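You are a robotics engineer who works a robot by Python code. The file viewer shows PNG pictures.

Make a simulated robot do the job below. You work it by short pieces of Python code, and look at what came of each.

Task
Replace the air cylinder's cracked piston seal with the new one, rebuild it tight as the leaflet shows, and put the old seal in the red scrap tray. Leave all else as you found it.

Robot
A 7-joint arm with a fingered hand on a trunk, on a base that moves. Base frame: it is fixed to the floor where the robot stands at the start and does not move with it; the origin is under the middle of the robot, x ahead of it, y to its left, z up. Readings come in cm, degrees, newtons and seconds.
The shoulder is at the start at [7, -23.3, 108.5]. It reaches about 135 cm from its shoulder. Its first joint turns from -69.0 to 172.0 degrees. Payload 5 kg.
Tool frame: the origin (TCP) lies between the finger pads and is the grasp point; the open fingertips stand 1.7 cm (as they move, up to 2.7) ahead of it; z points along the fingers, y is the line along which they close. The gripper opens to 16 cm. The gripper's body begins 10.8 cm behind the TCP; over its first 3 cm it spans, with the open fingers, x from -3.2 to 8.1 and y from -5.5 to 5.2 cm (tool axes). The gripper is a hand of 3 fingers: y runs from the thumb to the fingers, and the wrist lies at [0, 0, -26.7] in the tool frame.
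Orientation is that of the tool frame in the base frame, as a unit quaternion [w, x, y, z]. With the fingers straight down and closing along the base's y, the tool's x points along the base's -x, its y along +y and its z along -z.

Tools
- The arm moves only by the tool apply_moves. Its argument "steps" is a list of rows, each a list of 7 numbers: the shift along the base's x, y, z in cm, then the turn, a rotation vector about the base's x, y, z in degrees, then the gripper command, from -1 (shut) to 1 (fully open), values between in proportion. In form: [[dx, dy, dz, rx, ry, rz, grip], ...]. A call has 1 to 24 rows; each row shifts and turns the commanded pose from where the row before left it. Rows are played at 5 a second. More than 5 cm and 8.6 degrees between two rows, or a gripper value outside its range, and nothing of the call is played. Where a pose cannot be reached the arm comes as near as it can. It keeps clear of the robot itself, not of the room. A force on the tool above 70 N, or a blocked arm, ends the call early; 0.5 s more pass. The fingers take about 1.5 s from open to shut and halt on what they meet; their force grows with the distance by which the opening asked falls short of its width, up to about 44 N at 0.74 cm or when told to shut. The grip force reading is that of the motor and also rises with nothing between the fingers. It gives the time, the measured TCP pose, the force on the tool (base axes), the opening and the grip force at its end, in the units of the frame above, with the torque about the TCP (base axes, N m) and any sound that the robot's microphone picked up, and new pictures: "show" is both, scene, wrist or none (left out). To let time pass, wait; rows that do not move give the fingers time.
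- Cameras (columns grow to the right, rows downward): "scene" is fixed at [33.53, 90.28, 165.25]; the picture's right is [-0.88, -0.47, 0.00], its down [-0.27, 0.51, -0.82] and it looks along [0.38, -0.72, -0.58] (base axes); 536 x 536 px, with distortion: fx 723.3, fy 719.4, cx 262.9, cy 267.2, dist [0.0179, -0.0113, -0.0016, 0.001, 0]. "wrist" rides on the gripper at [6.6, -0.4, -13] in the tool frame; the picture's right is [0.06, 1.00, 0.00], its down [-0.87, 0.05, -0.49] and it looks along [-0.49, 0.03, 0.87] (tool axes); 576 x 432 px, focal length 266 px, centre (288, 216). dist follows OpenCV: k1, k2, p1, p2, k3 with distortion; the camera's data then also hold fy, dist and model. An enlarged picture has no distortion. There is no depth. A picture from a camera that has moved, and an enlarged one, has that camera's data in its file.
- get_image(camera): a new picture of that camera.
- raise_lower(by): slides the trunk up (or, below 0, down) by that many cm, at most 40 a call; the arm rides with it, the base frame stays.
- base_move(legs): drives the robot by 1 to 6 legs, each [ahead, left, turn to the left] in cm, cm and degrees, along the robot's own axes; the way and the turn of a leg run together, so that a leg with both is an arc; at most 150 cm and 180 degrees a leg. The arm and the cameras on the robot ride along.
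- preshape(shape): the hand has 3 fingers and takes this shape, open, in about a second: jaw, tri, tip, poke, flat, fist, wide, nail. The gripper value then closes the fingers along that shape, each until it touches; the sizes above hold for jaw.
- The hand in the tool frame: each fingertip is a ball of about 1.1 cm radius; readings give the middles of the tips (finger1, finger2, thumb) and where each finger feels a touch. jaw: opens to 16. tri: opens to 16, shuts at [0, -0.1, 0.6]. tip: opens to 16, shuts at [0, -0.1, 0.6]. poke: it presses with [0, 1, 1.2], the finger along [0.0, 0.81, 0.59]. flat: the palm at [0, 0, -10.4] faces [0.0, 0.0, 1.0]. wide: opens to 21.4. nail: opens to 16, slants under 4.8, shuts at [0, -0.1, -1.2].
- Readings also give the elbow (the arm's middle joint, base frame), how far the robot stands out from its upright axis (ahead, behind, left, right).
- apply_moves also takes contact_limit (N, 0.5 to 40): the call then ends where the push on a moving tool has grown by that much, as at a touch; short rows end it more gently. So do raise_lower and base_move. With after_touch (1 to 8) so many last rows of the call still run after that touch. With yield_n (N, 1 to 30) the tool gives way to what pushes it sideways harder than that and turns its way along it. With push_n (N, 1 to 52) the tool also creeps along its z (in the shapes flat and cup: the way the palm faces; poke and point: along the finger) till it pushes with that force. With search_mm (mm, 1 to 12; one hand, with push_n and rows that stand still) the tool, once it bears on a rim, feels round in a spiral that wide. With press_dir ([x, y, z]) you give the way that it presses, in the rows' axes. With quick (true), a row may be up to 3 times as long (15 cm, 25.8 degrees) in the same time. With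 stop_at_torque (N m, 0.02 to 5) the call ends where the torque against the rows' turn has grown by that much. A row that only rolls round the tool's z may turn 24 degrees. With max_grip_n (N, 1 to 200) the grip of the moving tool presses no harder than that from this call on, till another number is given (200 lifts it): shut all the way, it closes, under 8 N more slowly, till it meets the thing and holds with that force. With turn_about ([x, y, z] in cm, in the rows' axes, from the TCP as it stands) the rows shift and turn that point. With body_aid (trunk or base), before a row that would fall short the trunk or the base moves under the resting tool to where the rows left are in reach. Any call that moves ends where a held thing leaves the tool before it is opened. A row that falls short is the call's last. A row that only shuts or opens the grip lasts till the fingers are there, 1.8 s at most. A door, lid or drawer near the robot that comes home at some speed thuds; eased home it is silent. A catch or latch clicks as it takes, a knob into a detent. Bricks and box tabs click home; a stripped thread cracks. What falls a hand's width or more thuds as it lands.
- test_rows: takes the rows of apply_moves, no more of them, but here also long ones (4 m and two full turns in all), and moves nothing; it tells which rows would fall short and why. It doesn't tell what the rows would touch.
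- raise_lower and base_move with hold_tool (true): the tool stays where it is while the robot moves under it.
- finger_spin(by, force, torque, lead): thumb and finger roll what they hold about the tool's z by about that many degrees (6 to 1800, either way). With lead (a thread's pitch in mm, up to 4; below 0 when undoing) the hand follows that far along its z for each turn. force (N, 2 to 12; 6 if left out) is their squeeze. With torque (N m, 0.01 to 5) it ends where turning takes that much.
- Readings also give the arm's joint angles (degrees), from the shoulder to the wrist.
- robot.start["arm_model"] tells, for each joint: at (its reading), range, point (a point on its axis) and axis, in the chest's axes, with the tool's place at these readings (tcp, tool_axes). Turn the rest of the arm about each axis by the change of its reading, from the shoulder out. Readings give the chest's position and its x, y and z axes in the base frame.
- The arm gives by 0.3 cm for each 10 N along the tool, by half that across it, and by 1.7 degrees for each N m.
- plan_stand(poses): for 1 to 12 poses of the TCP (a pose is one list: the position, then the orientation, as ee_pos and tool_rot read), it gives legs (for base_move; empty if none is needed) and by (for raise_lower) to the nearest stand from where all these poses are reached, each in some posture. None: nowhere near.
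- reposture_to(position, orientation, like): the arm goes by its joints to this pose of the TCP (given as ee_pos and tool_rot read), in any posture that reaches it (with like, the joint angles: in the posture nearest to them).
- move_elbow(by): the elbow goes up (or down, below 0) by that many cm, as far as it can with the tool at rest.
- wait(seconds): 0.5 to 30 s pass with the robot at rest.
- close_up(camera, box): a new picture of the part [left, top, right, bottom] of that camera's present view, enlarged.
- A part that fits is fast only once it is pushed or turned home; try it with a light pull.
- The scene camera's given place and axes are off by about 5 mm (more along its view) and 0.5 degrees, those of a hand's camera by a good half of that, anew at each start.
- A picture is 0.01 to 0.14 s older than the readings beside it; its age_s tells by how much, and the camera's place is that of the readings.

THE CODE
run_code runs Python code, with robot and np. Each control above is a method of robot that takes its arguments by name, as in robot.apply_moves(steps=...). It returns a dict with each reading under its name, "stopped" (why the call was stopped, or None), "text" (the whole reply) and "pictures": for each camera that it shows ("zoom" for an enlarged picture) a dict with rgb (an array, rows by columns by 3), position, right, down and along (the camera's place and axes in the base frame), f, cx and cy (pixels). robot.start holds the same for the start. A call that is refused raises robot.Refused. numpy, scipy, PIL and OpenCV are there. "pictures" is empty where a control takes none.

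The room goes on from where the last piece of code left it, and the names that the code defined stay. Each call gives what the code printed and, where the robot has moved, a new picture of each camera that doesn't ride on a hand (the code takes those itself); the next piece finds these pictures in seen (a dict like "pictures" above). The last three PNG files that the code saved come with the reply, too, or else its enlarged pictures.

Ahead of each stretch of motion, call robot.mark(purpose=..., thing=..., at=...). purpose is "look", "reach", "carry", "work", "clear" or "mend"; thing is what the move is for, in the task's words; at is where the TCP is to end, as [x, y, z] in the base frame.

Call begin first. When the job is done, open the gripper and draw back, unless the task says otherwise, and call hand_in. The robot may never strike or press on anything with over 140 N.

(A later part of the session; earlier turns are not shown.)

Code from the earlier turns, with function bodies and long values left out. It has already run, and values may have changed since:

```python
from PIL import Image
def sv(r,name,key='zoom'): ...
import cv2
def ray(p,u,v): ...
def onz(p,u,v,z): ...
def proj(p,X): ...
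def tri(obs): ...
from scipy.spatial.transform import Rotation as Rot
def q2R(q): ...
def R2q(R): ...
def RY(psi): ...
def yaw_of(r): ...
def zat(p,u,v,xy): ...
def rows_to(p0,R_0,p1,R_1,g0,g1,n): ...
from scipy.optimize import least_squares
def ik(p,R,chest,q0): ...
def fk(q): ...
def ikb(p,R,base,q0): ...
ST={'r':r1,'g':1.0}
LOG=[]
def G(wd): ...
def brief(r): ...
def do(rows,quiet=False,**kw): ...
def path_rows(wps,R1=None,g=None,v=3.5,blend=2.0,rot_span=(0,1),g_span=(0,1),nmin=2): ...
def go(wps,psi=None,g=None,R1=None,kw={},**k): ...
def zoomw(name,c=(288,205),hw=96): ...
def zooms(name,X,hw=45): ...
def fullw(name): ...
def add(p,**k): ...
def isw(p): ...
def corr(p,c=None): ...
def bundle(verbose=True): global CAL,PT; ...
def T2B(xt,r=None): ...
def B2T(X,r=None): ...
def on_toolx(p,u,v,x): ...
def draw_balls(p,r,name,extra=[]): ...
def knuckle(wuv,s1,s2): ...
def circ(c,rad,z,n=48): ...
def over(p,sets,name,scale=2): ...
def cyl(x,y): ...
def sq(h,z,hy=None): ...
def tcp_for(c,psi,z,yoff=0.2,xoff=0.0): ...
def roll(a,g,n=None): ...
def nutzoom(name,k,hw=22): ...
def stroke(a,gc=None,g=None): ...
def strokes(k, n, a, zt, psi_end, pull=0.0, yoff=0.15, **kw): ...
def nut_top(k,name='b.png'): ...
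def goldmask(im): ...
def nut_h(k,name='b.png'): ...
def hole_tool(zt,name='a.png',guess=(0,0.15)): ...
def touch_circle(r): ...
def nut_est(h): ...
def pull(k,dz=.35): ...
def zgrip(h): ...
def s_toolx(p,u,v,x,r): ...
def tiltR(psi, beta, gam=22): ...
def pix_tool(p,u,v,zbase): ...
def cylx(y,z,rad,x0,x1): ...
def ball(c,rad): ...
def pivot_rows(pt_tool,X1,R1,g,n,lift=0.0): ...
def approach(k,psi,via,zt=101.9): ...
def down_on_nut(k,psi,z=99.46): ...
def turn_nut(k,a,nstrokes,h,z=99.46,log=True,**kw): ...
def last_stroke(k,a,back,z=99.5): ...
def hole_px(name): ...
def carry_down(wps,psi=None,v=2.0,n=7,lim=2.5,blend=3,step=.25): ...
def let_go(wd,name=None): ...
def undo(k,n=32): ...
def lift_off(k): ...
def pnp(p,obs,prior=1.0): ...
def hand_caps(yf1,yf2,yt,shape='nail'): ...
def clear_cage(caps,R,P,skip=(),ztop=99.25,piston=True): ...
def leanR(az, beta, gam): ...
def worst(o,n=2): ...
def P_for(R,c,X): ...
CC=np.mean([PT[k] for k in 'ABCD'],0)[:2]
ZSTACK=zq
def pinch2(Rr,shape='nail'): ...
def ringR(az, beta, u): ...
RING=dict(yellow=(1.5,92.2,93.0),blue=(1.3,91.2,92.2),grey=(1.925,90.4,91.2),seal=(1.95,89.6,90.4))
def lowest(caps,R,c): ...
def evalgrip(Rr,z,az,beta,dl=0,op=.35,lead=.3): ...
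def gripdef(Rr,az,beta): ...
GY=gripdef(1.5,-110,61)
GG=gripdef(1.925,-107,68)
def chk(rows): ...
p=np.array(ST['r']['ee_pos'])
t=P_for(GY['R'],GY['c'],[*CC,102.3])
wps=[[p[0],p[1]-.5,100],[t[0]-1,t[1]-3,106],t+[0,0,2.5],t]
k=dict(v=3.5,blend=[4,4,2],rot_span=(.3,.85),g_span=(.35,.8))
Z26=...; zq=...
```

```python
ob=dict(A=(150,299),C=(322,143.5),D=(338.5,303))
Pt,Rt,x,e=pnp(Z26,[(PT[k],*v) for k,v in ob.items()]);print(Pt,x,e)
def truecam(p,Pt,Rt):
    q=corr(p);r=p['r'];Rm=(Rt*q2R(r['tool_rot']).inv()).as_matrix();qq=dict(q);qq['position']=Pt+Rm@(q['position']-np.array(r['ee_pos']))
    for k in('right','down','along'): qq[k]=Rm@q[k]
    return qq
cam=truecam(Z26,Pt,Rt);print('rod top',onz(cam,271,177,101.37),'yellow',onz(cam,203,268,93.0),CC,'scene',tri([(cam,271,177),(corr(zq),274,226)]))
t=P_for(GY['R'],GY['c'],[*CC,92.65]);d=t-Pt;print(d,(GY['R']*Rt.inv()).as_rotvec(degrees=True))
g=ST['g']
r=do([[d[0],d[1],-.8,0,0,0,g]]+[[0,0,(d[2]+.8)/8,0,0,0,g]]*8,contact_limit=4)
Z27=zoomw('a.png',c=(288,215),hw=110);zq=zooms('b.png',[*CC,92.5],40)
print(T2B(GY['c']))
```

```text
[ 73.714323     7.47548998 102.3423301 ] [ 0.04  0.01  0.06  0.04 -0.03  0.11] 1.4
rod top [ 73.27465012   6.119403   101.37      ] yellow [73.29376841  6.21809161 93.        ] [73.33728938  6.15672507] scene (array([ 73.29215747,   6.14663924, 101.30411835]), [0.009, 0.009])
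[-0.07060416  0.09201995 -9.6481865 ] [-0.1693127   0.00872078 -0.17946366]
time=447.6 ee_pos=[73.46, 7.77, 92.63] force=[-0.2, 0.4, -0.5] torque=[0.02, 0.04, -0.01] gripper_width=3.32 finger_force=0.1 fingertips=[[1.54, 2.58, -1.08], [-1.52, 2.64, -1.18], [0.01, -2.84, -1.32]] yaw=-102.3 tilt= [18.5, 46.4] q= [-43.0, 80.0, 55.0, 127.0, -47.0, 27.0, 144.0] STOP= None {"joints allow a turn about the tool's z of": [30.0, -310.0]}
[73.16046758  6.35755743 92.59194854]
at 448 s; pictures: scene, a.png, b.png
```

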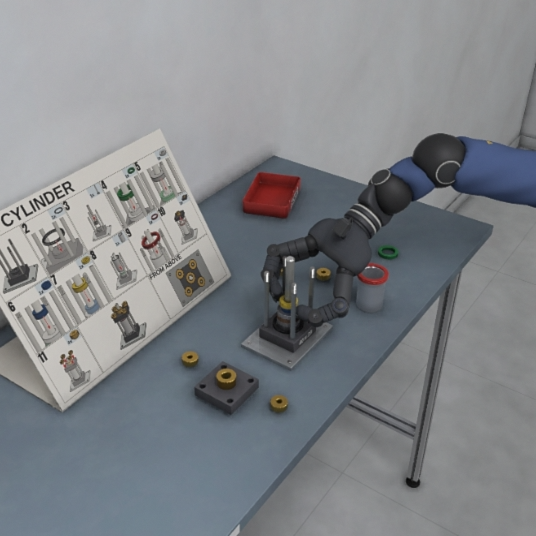

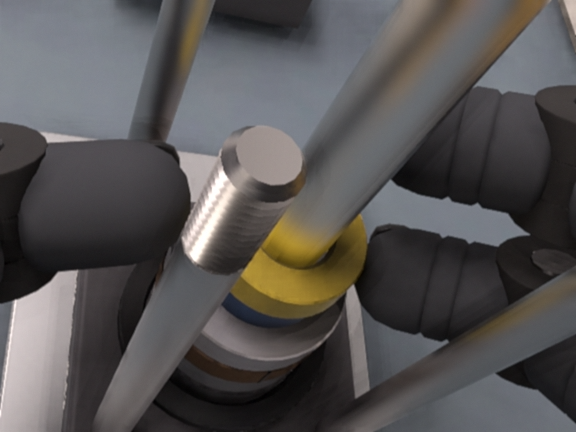

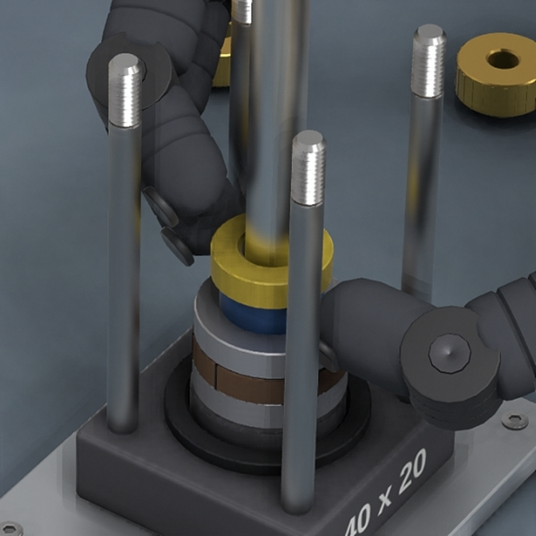

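```python
def fit_pose_edges(p,pts,circs):
    """pose from known points plus pixels on known circles (centre, radius, z)"""
    q=corr(p);r=p['r'];P0=np.array(r['ee_pos']);R_=q2R(r['tool_rot'])
    def f(x):
        Rm=cv2.Rodrigues(np.radians(x[3:]))[0];qq=dict(q);qq['position']=P0+x[:3]+Rm@(q['position']-P0)
        for k in('right','down','along'): qq[k]=Rm@q[k]
        o=[(proj(qq,X)[0]-[u,v])/1.5 for X,u,v in pts]
        for c,rad,z,uv in circs: o.append([(np.linalg.norm(onz(qq,u,v,z)[:2]-c)-rad)/.03 for u,v in uv])
        return np.r_[np.concatenate(o),x[:3]/.09,x[3:]/.15]
    s=least_squares(f,np.zeros(6));return P0+s.x[:3],Rot.from_rotvec(s.x[3:],degrees=True)*R_,s.x.round(2),np.abs(s.fun[:-6]).max().round(1)
Pt,Rt,x,e=pnp(Z27,[(PT['A'],268,155)]);print(Pt,x,e,Pt+Rt.apply(GY['c']))
cam=truecam(Z27,Pt,Rt)
im=cv2.resize(Z27['rgb'],None,fx=2,fy=2,interpolation=cv2.INTER_CUBIC)
for X,col in [(circ(CC,1.5,93,90),(255,0,255)),(circ(CC,1.925,91.2,90),(0,255,255))]:
    for u,v in proj(cam,X): cv2.circle(im,(int(2*u+.5),int(2*v+.5)),1,col,-1)
Image.fromarray(im).save('a.png')
draw_balls(zq,ST['r'],'b.png',[circ(CC,1.5,93,60)])
```

```text
[73.47375707  7.80518444 92.65918912] [ 0.01  0.04  0.03 -0.03  0.02 -0.  ] 0.0 [73.17409857  6.39274731 92.62193661]
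at 448 s; pictures: a.png, b.png
```

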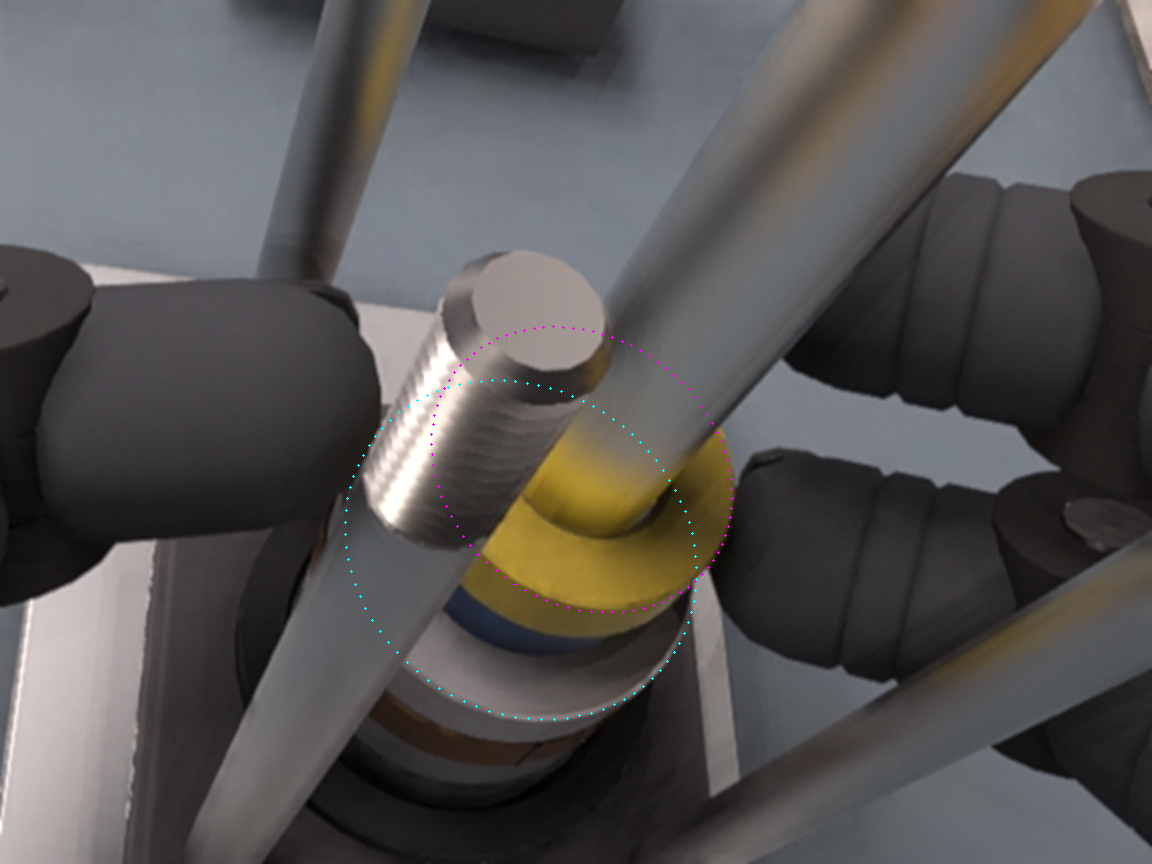

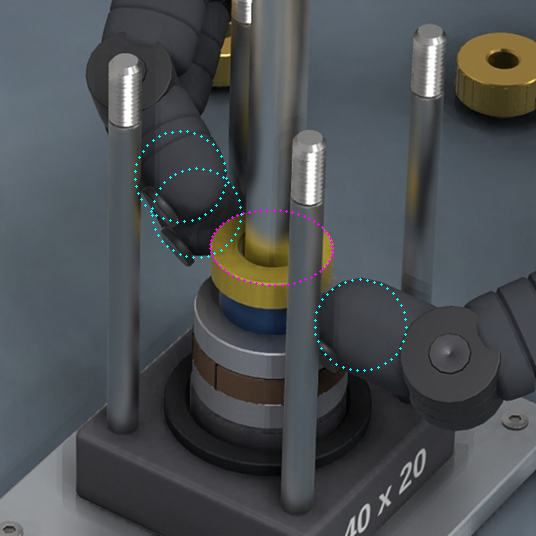

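```python
g=ST['g'];d=np.array([*CC,92.63])-(Pt+Rt.apply(GY['c']))
r=do([[*(d*.5),0,0,0,g],[*(d*.5),0,0,0,g]],quiet=True);print(T2B(GY['c']))
r=do([[0,0,0,0,0,0,-1],[0,0,0,0,0,0,-1]],max_grip_n=4)
Z27=zoomw('a.png',c=(288,215),hw=110);zq=zooms('b.png',[*CC,92.5],40)
print(T2B(GY['c']),[None if t is None else T2B(t).round(2) for t in r.get('touch',[])])
```

```text
[73.56688773  6.06837162 92.45012689]
time=449.7 ee_pos=[73.87, 7.5, 92.48] force=[-0.3, 0.0, 0.1] torque=[-0.03, 0.05, 0.02] gripper_width=1.92 finger_force=3.9 fingertips=[[1.49, 1.66, -1.1], [-1.53, 2.2, -1.16], [0.05, -2.49, -1.26]] yaw=-102.4 tilt= [18.7, 46.4] q= [-43.0, 80.0, 54.0, 126.0, -47.0, 28.0, 144.0] STOP= None {'mean force': [0.33, 0.31, 0.12], 'touch': [[1.29, 0.9, -1.83], [-1.31, 1.21, -1.29], [-0.27, -1.46, -1.17]], "joints allow a turn about the tool's z of": [30.0, -310.0]}
[73.56688773  6.08837162 92.44012689] [array([73.95,  6.54, 94.69]), array([74.75,  5.49, 92.37]), array([72.16,  6.71, 92.41])]
at 450 s; pictures: scene, a.png, b.png
```

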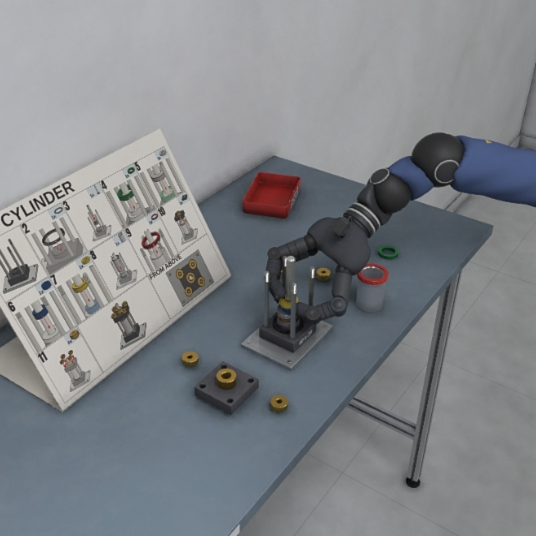

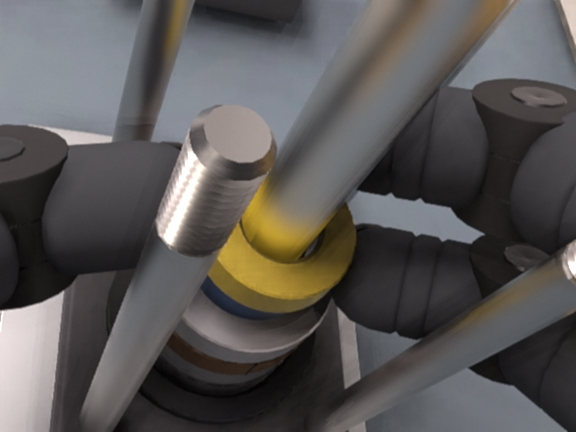

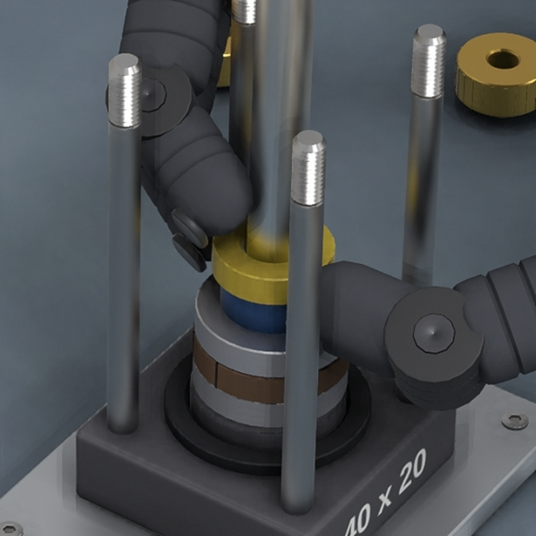

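```python
robot.mark(purpose='carry',thing='yellow ring',at=[75.3,-11.2,87])
r=do([[0,0,.4,0,0,0,-1],[0,0,.6,0,0,0,-1]]+[[0,0,1,0,0,0,-1]]*2,contact_limit=4)
Z27=zoomw('a.png',c=(288,215),hw=110);zq=zooms('b.png',[*CC,94],45)
print(T2B(GY['c']))
```

```text
time=451.3 ee_pos=[73.74, 7.55, 95.72] force=[0.0, 0.2, -1.7] torque=[-0.01, 0.04, -0.01] gripper_width=1.83 finger_force=4.1 fingertips=[[1.47, 1.54, -1.19], [-1.53, 2.2, -1.16], [0.05, -2.49, -1.26]] yaw=-102.4 tilt= [18.7, 46.4] q= [-43.0, 81.0, 58.0, 126.0, -48.0, 29.0, 147.0] STOP= None {'touch': [[1.35, 0.92, -1.77], [-1.3, 1.25, -1.21], [-0.33, -1.32, -1.16]], "joints allow a turn about the tool's z of": [20.0, -320.0]}
[73.43688773  6.13837162 95.68012689]
at 451 s; pictures: scene, a.png, b.png
```

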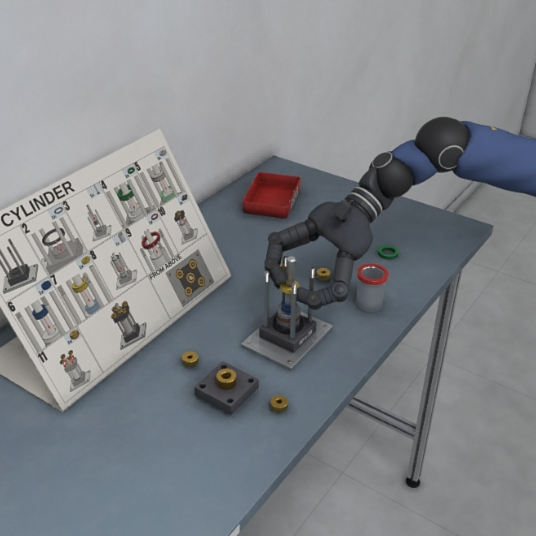

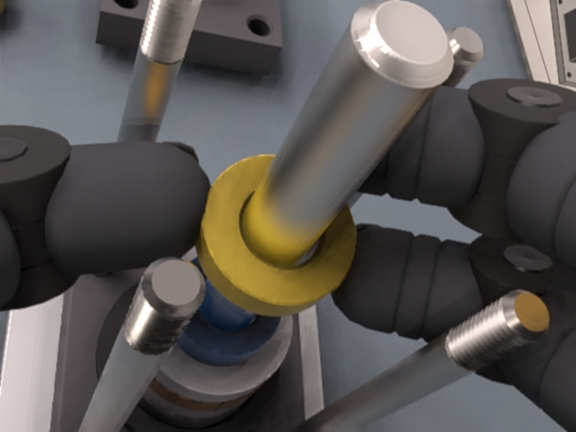

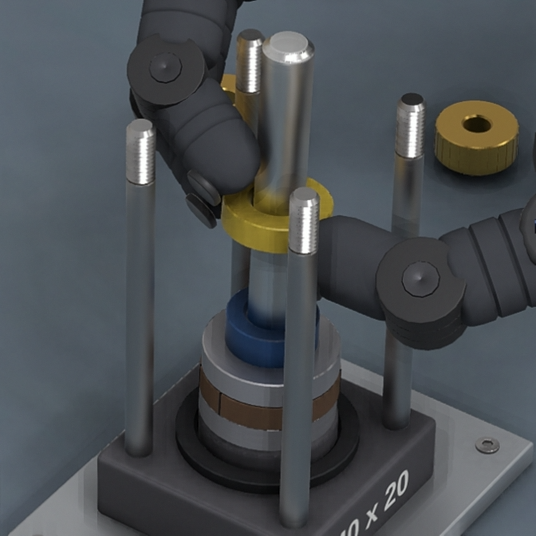

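```python
Pt,Rt,x,e=pnp(Z27,[(PT['A'],176,281),(PT['D'],531,312),(PT['C'],465,42)]);cam=truecam(Z27,Pt,Rt);print(x,e,Pt+Rt.apply(GY['c']))
print('rod top',tri([(cam,410,30),(corr(zq),289,43)]),PT['rod'])
z2_=zooms('b.png',[*CC,90.8],22)
Image.fromarray(np.hstack([ZSTACK['rgb'],z2_['rgb']])).save('a.png');print(z2_['cx'],ZSTACK['cx'],z2_['cy'],ZSTACK['cy'])
```

```text
[ 0.12 -0.   -0.11  0.26  0.05  0.04] 1.5 [73.55784971  6.13424171 95.55983756]
rod top (array([ 73.05468215,   6.11703113, 101.36278591]), [0.009, 0.009]) [ 73.32560565   6.10957216 101.36641765]
-36.2 -36.2 -265.6 -265.6
at 451 s; pictures: b.png, a.png
```

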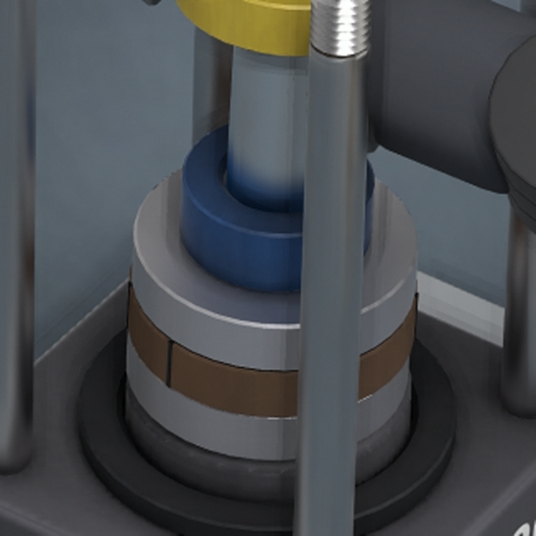

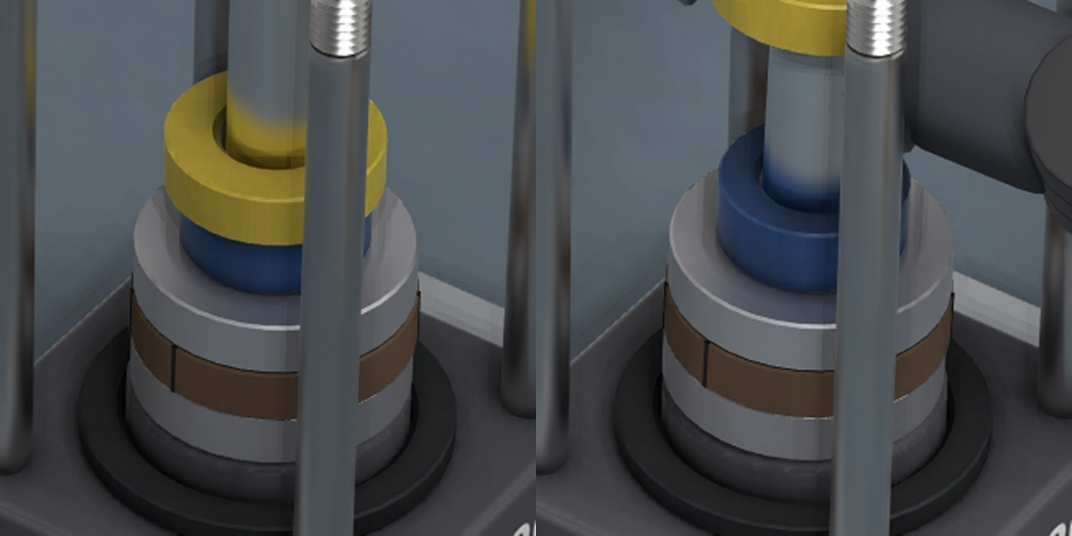

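```python
r=do([[0,0,.15,0,0,0,-1],[0,0,.35,0,0,0,-1],[0,0,.5,0,0,0,-1],[0,0,.5,0,0,0,-1],[0,0,.5,0,0,0,-1]],contact_limit=3,max_grip_n=2.5)
Z27=zoomw('a.png',c=(288,215),hw=110);zq=zooms('b.png',[*CC,95],48)
```

```text
time=452.8 ee_pos=[73.74, 7.44, 97.64] force=[0.1, 0.3, -0.4] torque=[-0.01, 0.04, -0.01] gripper_width=1.84 finger_force=2.5 fingertips=[[1.58, 1.66, -1.13], [-1.53, 2.2, -1.16], [0.05, -2.49, -1.26]] yaw=-102.5 tilt= [18.8, 46.4] q= [-41.0, 81.0, 59.0, 126.0, -49.0, 30.0, 148.0] STOP= None {'touch': [[1.25, 0.99, -1.9], [-1.3, 1.3, -1.34], [-0.24, -1.43, -1.19]], "joints allow a turn about the tool's z of": [20.0, -320.0]}
at 453 s; pictures: scene, a.png, b.png
```

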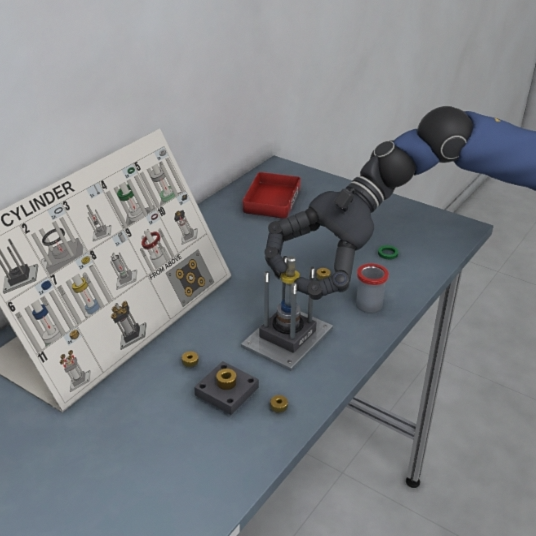

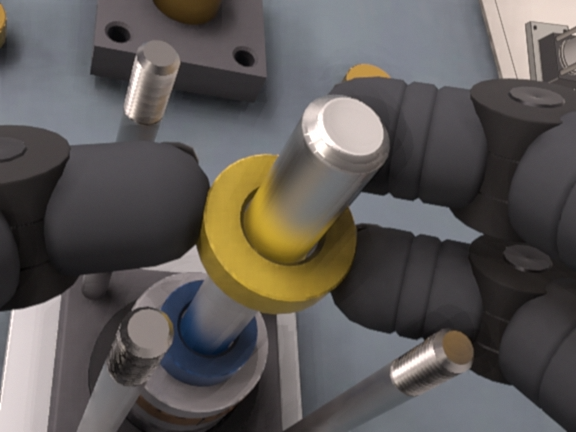

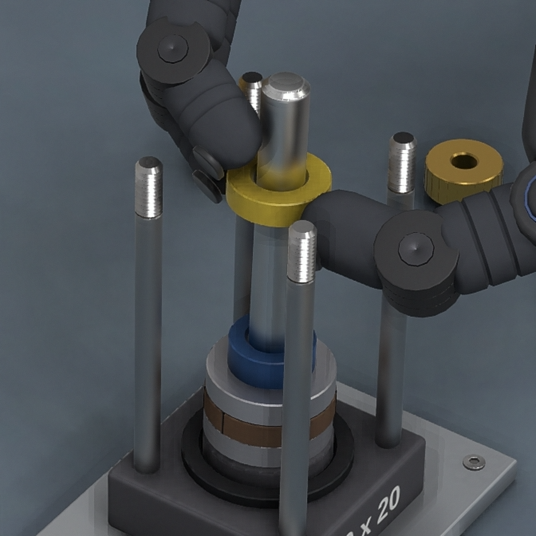

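```python
r=do([[0,0,.8,0,0,0,-1]]*3,contact_limit=3,quiet=True)
r=do([[0,0,.8,0,0,0,-1]]*3,contact_limit=3,max_grip_n=4)
PED=np.array([75.12,-12.56]);p=np.array(r['ee_pos']);t=P_for(GY['R'],GY['c'],[*PED,88.6])
wps=[[p[0],p[1],104],[t[0],t[1]+3,102],[t[0],t[1],95],t];k=dict(v=2.2,blend=[1,4,3])
if not r['stopped'] and chk(path_rows(wps,None,None,**k)):
    r=go(wps,**k)
    Z28=zoomw('a.png',c=(288,235),hw=110);zq=zooms('b.png',[*PED,88],30)
```

```text
time=455.4 ee_pos=[73.74, 7.45, 102.31] force=[-0.4, 0.3, 0.3] torque=[0.0, 0.03, 0.02] gripper_width=1.81 finger_force=3.7 fingertips=[[1.49, 1.44, -1.23], [-1.53, 2.2, -1.16], [0.05, -2.49, -1.26]] yaw=-102.4 tilt= [18.7, 46.4] q= [-38.0, 83.0, 61.0, 126.0, -52.0, 32.0, 152.0] STOP= None {'touch': [None, [-1.3, 1.31, -1.33], [-0.2, -1.3, -1.26]], "joints allow a turn about the tool's z of": [20.0, -320.0]}
time=459.4 ee_pos=[75.44, -11.07, 88.62] force=[0.2, -0.1, 0.0] torque=[0.02, -0.04, -0.02] gripper_width=1.81 finger_force=3.9 fingertips=[[1.49, 1.44, -1.23], [-1.53, 2.2, -1.16], [0.05, -2.49, -1.26]] yaw=-102.5 tilt= [18.7, 46.5] q= [-45.0, 75.0, 58.0, 107.0, -63.0, 40.0, 120.0] STOP= None {'touch': [None, [-1.27, 1.25, -1.27], [-0.31, -1.39, -1.2]], "joints allow a turn about the tool's z of": [50.0, -290.0]}
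at 459 s; pictures: scene, a.png, b.png
```

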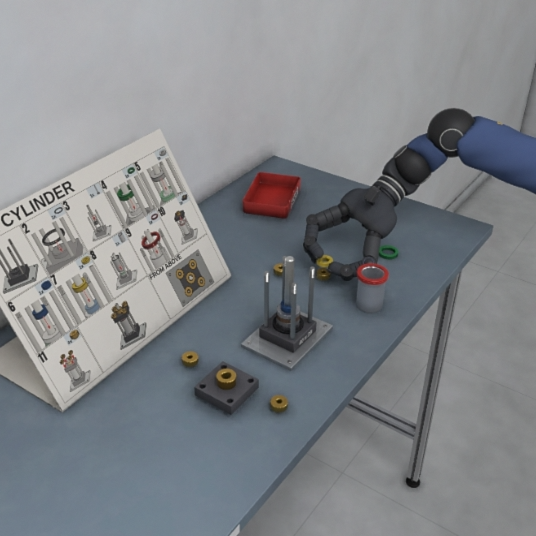

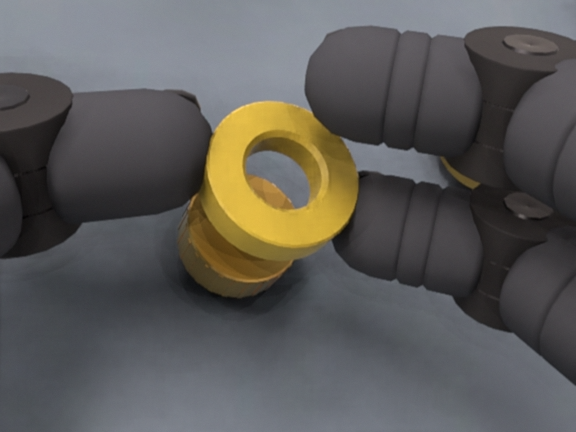

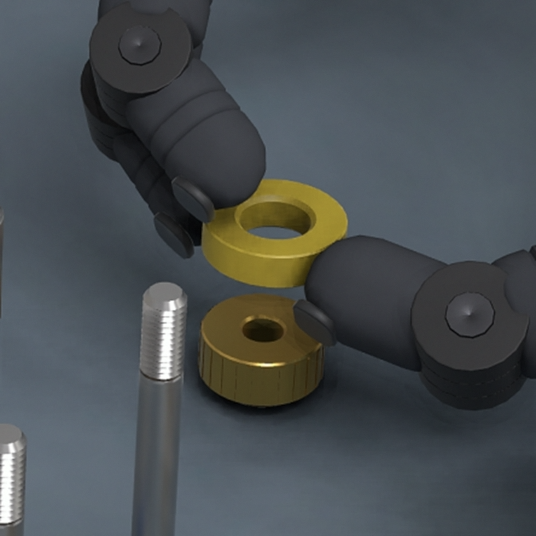

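```python
import inspect
print(GY,GG)
print({k:v for k,v in ST['r'].items() if k not in('pictures','text')})
pw=fullw('w_now.png')
zs=zooms('s_now.png',[75.2,-12.3,87.5],30)
zw=zoomw('wz_now.png',(288,200),96)
```

```text
{'R': Rotation.from_matrix(array([[-0.12809145,  0.936     ,  0.3278667 ],
                            [ 0.54635775, -0.20930432,  0.81097775],
                            [ 0.8276991 ,  0.28301183, -0.48458076]])), 'c': array([-0.76807987, -0.00402777, -1.22319201]), 'w': np.float64(2.4437484858678555), 'Rr': 1.5, 'az': -110, 'beta': 61} {'R': Rotation.from_matrix(array([[-0.14269378,  0.9444647 ,  0.29601507],
                            [ 0.42833048, -0.21069391,  0.87871559],
                            [ 0.89228442,  0.25217953, -0.3744783 ]])), 'c': array([-0.76544458, -0.00305913, -1.22345554]), 'w': np.float64(3.330180828869884), 'Rr': 1.925, 'az': -107, 'beta': 68}
{'stopped': None, 'time': 459.4, 'ee_pos': [75.44, -11.07, 88.62], 'tool_rot': [-0.211, 0.625, 0.593, 0.462], 'force': [0.2, -0.1, 0.0], 'torque': [0.02, -0.04, -0.02], 'gripper_width': 1.81, 'finger_force': 3.9, 'shape': 'nail', 'fingertips': [[1.49, 1.44, -1.23], [-1.53, 2.2, -1.16], [0.05, -2.49, -1.26]], 'touch': [None, [-1.27, 1.25, -1.27], [-0.31, -1.39, -1.2]], 'joint angles': [-44.6, 75.2, 58.0, 107.1, -62.9, 40.2, 120.5], 'elbow': [19.51, -39.31, 98.79], "joints allow a turn about the tool's z of": [50.0, -290.0], 'trunk travel left (down, up)': [-47.3, 46.7], 'robot x, y, heading': [8.53, 38.27, 7.8], 'stands out': [65.2, 28.0, 28.0, 86.3], 'chest position': [8.84, 37.64, 108.17], 'chest axes': [[0.991, 0.1336, -0.0016], [-0.1336, 0.991, 0.0066], [0.0025, -0.0063, 1.0]]}
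at 459 s; pictures: w_now.png, s_now.png, wz_now.png
```

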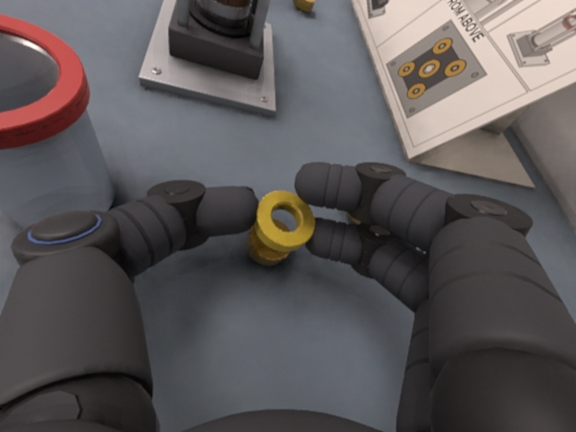

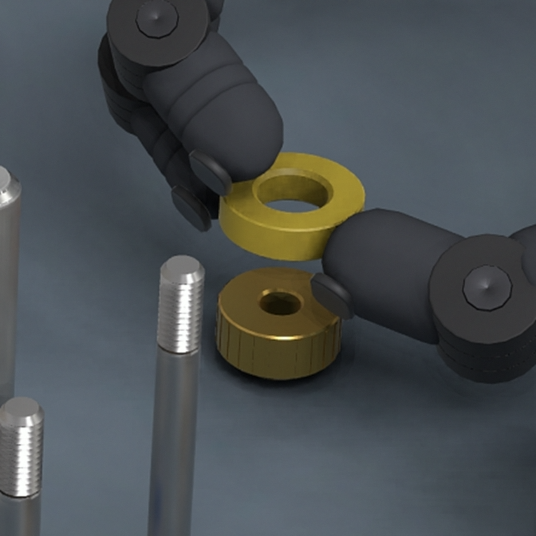

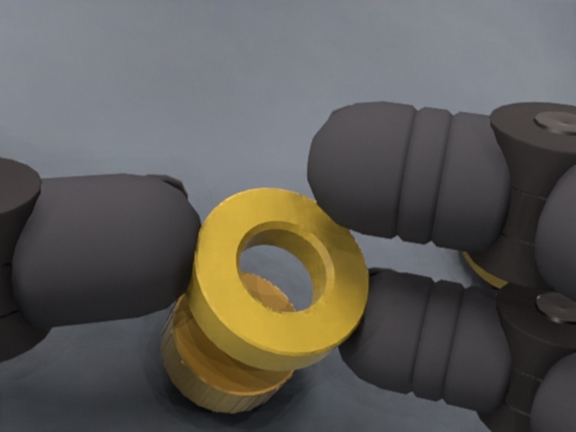

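```python
zs['r']=ST['r']
Xr,e=tri([(corr(zw),283,267),(corr(zs),293,190)])
print('ring top',Xr,e)
print('nut',onz(corr(zs),279,300,86.43), onz(corr(zw),228,330,86.43))
print('pinch',T2B(GY['c']), B2T(Xr))
over(zs,[circ(Xr,1.5,Xr[2]),circ(Xr,1.5,Xr[2]-.8),circ(PED,1.3,86.43)],'o1.png',1.5)
over(zw,[circ(Xr,1.5,Xr[2]),circ(Xr,1.5,Xr[2]-.8),circ(PED,1.3,86.43)],'o2.png',1.5)
```

```text
ring top [ 74.1936896  -12.68999984  89.41736572] [0.536, 0.536]
nut [ 73.82977306 -12.57447735  86.43      ] [ 74.75826438 -12.35584123  86.43      ]
pinch [ 75.13581704 -12.48125956  88.57549388] [-0.06299759 -0.60327573 -2.10845225]
at 459 s; pictures: o1.png, o2.png
```

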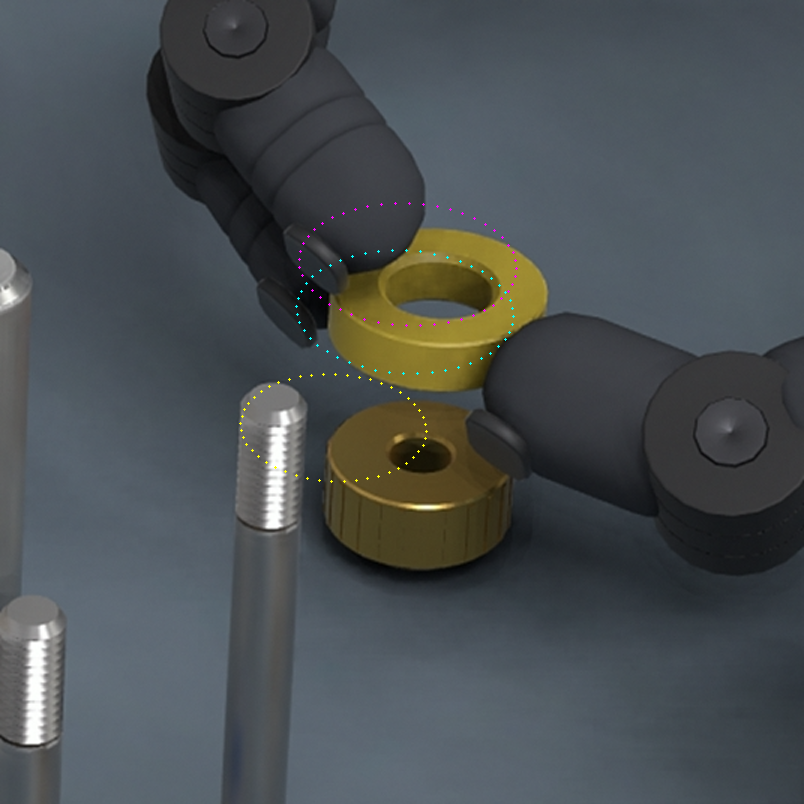

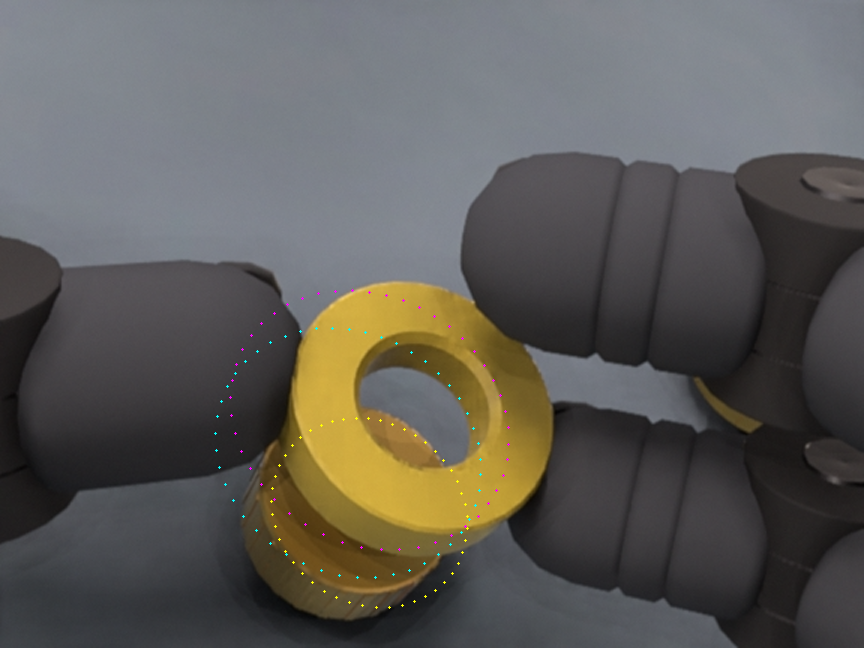

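```python
zs.pop('r')
Xr,e=tri([(corr(zw),283,267),(corr(zs),293,190)])
print('ring top',Xr,e)
print('nut',onz(corr(zs),279,300,86.43), onz(corr(zw),228,330,86.43))
print('pinch',T2B(GY['c']), B2T(Xr))
over(zs,[circ(Xr,1.5,Xr[2]),circ(Xr,1.5,Xr[2]-.8),circ(PED,1.3,86.43)],'o1.png',1.5)
over(zw,[circ(Xr,1.5,Xr[2]),circ(Xr,1.5,Xr[2]-.8),circ(PED,1.3,86.43),circ(PED,1.3,85.43)],'o2.png',1.5)
```

```text
ring top [ 74.90808577 -12.44261161  89.21767032] [0.031, 0.031]
nut [ 75.05332432 -12.34164245  86.43      ] [ 74.75826438 -12.35584123  86.43      ]
pinch [ 75.13581704 -12.48125956  88.57549388] [-0.18595419 -0.0427636  -1.57727534]
at 459 s; pictures: o1.png, o2.png
```

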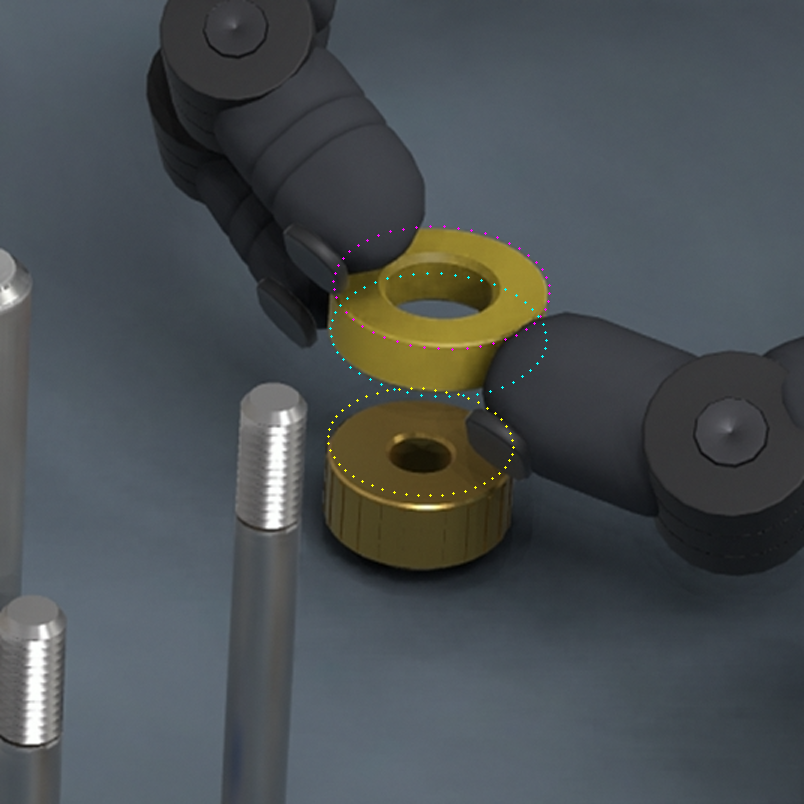

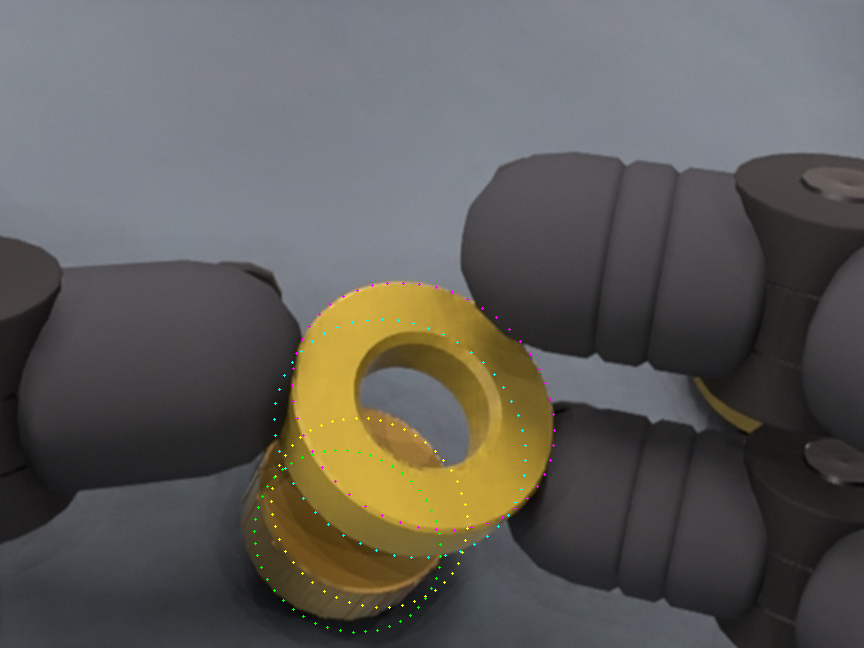

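```python
robot.mark(purpose='carry',thing='yellow ring',at=[75.5,-10.97,86.65])
r=do([[0.05,0.1,-0.6,0,0,0,-1],[0,0,-.5,0,0,0,-1],[0,0,-.35,0,0,0,-1],[0,0,-.2,0,0,0,-1],[0,0,-.15,0,0,0,-1],[0,0,-.12,0,0,0,-1],[0,0,-.1,0,0,0,-1]],contact_limit=2)
zs=zooms('s_now.png',[75.2,-12.3,87.0],30)
zw=zoomw('wz_now.png',(288,215),96)
```

```text
time=461.1 ee_pos=[75.43, -11.04, 86.72] force=[1.1, -0.4, 0.7] torque=[0.0, 0.05, 0.01] gripper_width=1.81 finger_force=3.9 fingertips=[[1.49, 1.44, -1.23], [-1.53, 2.2, -1.16], [0.05, -2.49, -1.26]] yaw=-102.5 tilt= [18.8, 46.4] q= [-46.0, 75.0, 56.0, 107.0, -61.0, 40.0, 120.0] STOP= None {'touch': [None, [-1.36, 1.33, -1.28], [-0.3, -1.4, -1.21]], "joints allow a turn about the tool's z of": [50.0, -290.0]}
at 461 s; pictures: scene, s_now.png, wz_now.png
```

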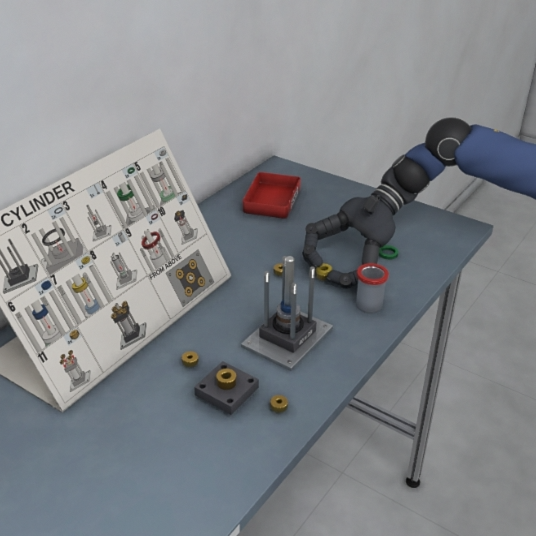

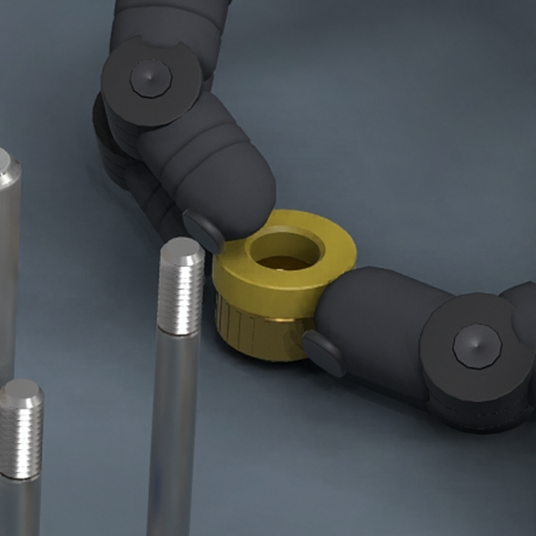

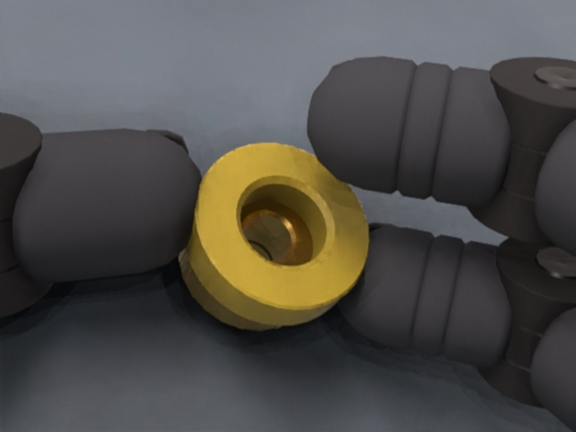

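```python
YSET=dict(r=ST['r'],zw=zw,zs=zs)
r=let_go(GY['w']+.75);brief(r)
zs=zooms('s_now.png',[75.2,-12.3,87.0],30)
zw=zoomw('wz_now.png',(288,215),96)
```

```text
time=462.4 ee_pos=[75.55, -11.09, 86.74] force=[0.0, -1.1, 3.6] torque=[-0.05, 0.22, 0.08] gripper_width=3.24 finger_force=0.1 fingertips=[[1.55, 2.76, -1.21], [-1.49, 2.62, -1.12], [0.03, -3.03, -1.36]] yaw=-102.3 tilt= [18.5, 46.4] q= [-46.0, 75.0, 56.0, 107.0, -61.0, 40.0, 120.0] STOP= None {'mean force': [0.52, -0.28, 1.79], 'touch': [None, None, [-1.08, -5.78, -1.47]], "joints allow a turn about the tool's z of": [50.0, -290.0]}
at 462 s; pictures: scene, s_now.png, wz_now.png
```

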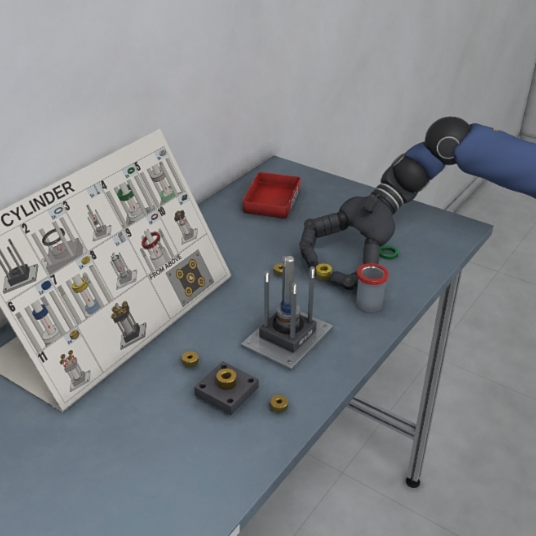

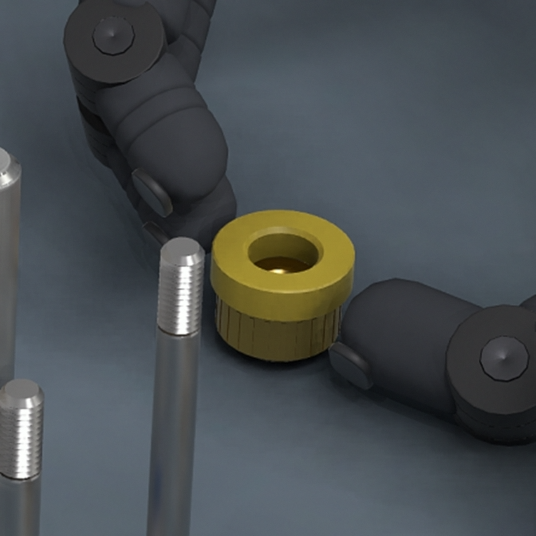

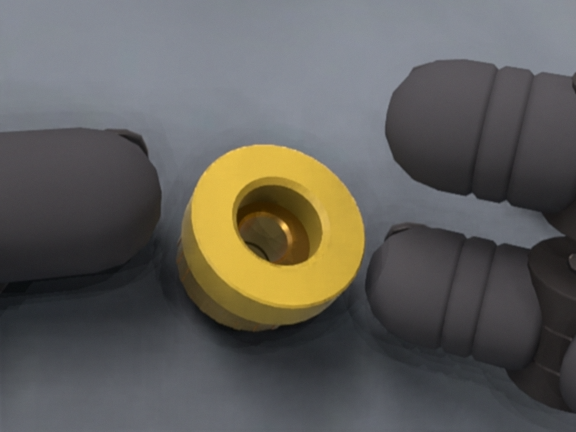

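```python
YSET['zw2']=zw;YSET['r2']=ST['r']
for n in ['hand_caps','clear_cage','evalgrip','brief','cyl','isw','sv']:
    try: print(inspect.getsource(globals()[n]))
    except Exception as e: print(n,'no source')
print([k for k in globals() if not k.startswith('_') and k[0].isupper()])
for r in LOG[-12:]: print(r['time'],r['ee_pos'],r['gripper_width'],r['force'],r['fingertips'])
```

```text
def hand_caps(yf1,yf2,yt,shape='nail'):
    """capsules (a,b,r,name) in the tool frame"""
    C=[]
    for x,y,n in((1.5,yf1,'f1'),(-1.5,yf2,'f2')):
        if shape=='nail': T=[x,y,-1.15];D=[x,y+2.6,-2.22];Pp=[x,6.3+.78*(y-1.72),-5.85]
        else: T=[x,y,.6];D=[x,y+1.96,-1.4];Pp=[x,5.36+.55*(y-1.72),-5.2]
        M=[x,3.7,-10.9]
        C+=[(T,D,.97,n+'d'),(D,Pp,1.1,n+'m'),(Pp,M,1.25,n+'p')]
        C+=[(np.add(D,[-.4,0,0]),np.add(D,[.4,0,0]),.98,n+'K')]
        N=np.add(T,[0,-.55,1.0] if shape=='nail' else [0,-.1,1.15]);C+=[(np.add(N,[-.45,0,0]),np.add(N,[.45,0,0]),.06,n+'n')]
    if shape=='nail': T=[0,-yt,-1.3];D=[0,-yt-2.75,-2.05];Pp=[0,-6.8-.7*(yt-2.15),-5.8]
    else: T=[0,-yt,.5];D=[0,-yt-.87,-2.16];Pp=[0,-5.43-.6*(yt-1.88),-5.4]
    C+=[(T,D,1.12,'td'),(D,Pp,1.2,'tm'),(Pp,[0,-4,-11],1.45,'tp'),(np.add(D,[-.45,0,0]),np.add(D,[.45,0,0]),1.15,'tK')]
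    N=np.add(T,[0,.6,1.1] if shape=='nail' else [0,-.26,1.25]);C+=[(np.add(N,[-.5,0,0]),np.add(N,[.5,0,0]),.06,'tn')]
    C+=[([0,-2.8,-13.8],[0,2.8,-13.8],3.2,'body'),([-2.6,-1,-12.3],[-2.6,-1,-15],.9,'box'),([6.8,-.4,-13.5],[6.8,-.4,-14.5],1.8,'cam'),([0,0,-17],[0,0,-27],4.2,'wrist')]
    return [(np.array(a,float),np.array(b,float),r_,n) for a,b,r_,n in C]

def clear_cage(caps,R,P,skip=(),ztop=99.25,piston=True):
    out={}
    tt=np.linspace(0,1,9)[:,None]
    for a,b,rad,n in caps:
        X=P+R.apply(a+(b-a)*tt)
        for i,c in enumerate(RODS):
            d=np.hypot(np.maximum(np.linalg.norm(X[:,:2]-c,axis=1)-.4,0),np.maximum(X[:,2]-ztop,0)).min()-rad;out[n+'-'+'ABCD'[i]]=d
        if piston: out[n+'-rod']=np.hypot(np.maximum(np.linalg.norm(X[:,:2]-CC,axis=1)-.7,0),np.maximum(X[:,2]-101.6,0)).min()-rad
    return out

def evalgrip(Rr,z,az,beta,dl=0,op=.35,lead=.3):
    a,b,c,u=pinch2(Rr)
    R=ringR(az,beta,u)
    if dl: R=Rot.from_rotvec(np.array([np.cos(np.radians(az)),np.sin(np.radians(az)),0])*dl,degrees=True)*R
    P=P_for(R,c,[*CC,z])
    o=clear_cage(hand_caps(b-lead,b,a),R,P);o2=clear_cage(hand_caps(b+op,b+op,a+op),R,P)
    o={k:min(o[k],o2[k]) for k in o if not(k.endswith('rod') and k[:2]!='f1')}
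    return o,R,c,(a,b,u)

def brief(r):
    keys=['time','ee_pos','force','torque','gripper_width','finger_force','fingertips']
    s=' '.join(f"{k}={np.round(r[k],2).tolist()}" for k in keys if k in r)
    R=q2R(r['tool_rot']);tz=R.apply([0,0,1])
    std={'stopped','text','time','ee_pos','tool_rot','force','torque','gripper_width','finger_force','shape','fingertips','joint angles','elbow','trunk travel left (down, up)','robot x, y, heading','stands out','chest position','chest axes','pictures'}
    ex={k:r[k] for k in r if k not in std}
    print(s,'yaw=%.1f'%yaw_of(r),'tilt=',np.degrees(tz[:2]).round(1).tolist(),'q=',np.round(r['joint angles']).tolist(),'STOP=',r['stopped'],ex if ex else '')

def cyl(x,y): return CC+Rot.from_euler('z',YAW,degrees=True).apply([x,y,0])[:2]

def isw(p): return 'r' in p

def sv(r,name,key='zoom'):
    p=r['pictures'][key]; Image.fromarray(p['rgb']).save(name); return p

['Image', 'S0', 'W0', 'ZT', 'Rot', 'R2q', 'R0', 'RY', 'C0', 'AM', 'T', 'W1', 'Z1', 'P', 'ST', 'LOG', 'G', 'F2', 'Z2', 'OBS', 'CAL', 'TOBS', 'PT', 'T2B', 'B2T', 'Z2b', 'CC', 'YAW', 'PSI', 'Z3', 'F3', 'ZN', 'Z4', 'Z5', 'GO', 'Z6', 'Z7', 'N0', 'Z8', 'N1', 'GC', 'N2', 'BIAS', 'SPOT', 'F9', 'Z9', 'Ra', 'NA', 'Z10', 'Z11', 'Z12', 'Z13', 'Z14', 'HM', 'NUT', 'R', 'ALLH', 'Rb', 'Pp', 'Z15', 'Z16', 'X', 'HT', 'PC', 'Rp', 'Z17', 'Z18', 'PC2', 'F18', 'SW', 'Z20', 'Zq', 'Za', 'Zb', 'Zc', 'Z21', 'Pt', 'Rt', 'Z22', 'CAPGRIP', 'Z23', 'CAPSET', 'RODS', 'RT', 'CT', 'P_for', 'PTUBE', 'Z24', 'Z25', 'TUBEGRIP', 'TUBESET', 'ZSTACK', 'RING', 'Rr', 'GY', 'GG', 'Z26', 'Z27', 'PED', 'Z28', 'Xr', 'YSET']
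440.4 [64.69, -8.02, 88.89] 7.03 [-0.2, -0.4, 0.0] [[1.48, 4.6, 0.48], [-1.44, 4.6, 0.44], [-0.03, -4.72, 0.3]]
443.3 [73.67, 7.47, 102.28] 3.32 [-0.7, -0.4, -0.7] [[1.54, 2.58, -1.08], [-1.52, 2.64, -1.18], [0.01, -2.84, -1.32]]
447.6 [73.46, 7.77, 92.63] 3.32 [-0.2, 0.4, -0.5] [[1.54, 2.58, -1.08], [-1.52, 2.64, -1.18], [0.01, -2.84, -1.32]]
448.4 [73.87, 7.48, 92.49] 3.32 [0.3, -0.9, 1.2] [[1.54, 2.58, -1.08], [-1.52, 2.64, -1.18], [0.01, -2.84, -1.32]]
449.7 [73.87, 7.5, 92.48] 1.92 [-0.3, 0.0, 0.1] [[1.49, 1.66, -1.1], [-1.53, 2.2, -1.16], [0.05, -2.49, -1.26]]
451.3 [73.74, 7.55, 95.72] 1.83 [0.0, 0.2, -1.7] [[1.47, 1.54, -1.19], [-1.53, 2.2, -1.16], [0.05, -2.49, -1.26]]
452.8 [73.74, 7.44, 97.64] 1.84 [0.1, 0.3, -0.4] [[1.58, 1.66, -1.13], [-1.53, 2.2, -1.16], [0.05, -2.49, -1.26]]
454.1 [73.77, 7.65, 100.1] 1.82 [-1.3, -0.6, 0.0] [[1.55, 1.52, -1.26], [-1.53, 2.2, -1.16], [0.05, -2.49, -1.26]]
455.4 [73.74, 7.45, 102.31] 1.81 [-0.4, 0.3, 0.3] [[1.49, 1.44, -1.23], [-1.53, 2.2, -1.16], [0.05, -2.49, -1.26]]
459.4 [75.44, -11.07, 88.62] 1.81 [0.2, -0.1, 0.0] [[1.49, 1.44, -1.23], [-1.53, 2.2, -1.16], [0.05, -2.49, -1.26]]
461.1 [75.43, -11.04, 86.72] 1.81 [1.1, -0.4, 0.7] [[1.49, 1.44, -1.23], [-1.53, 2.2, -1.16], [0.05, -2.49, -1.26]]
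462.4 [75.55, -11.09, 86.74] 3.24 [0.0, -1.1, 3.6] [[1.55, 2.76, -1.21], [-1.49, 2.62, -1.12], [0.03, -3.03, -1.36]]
at 462 s; pictures: none, as the robot has not moved
```

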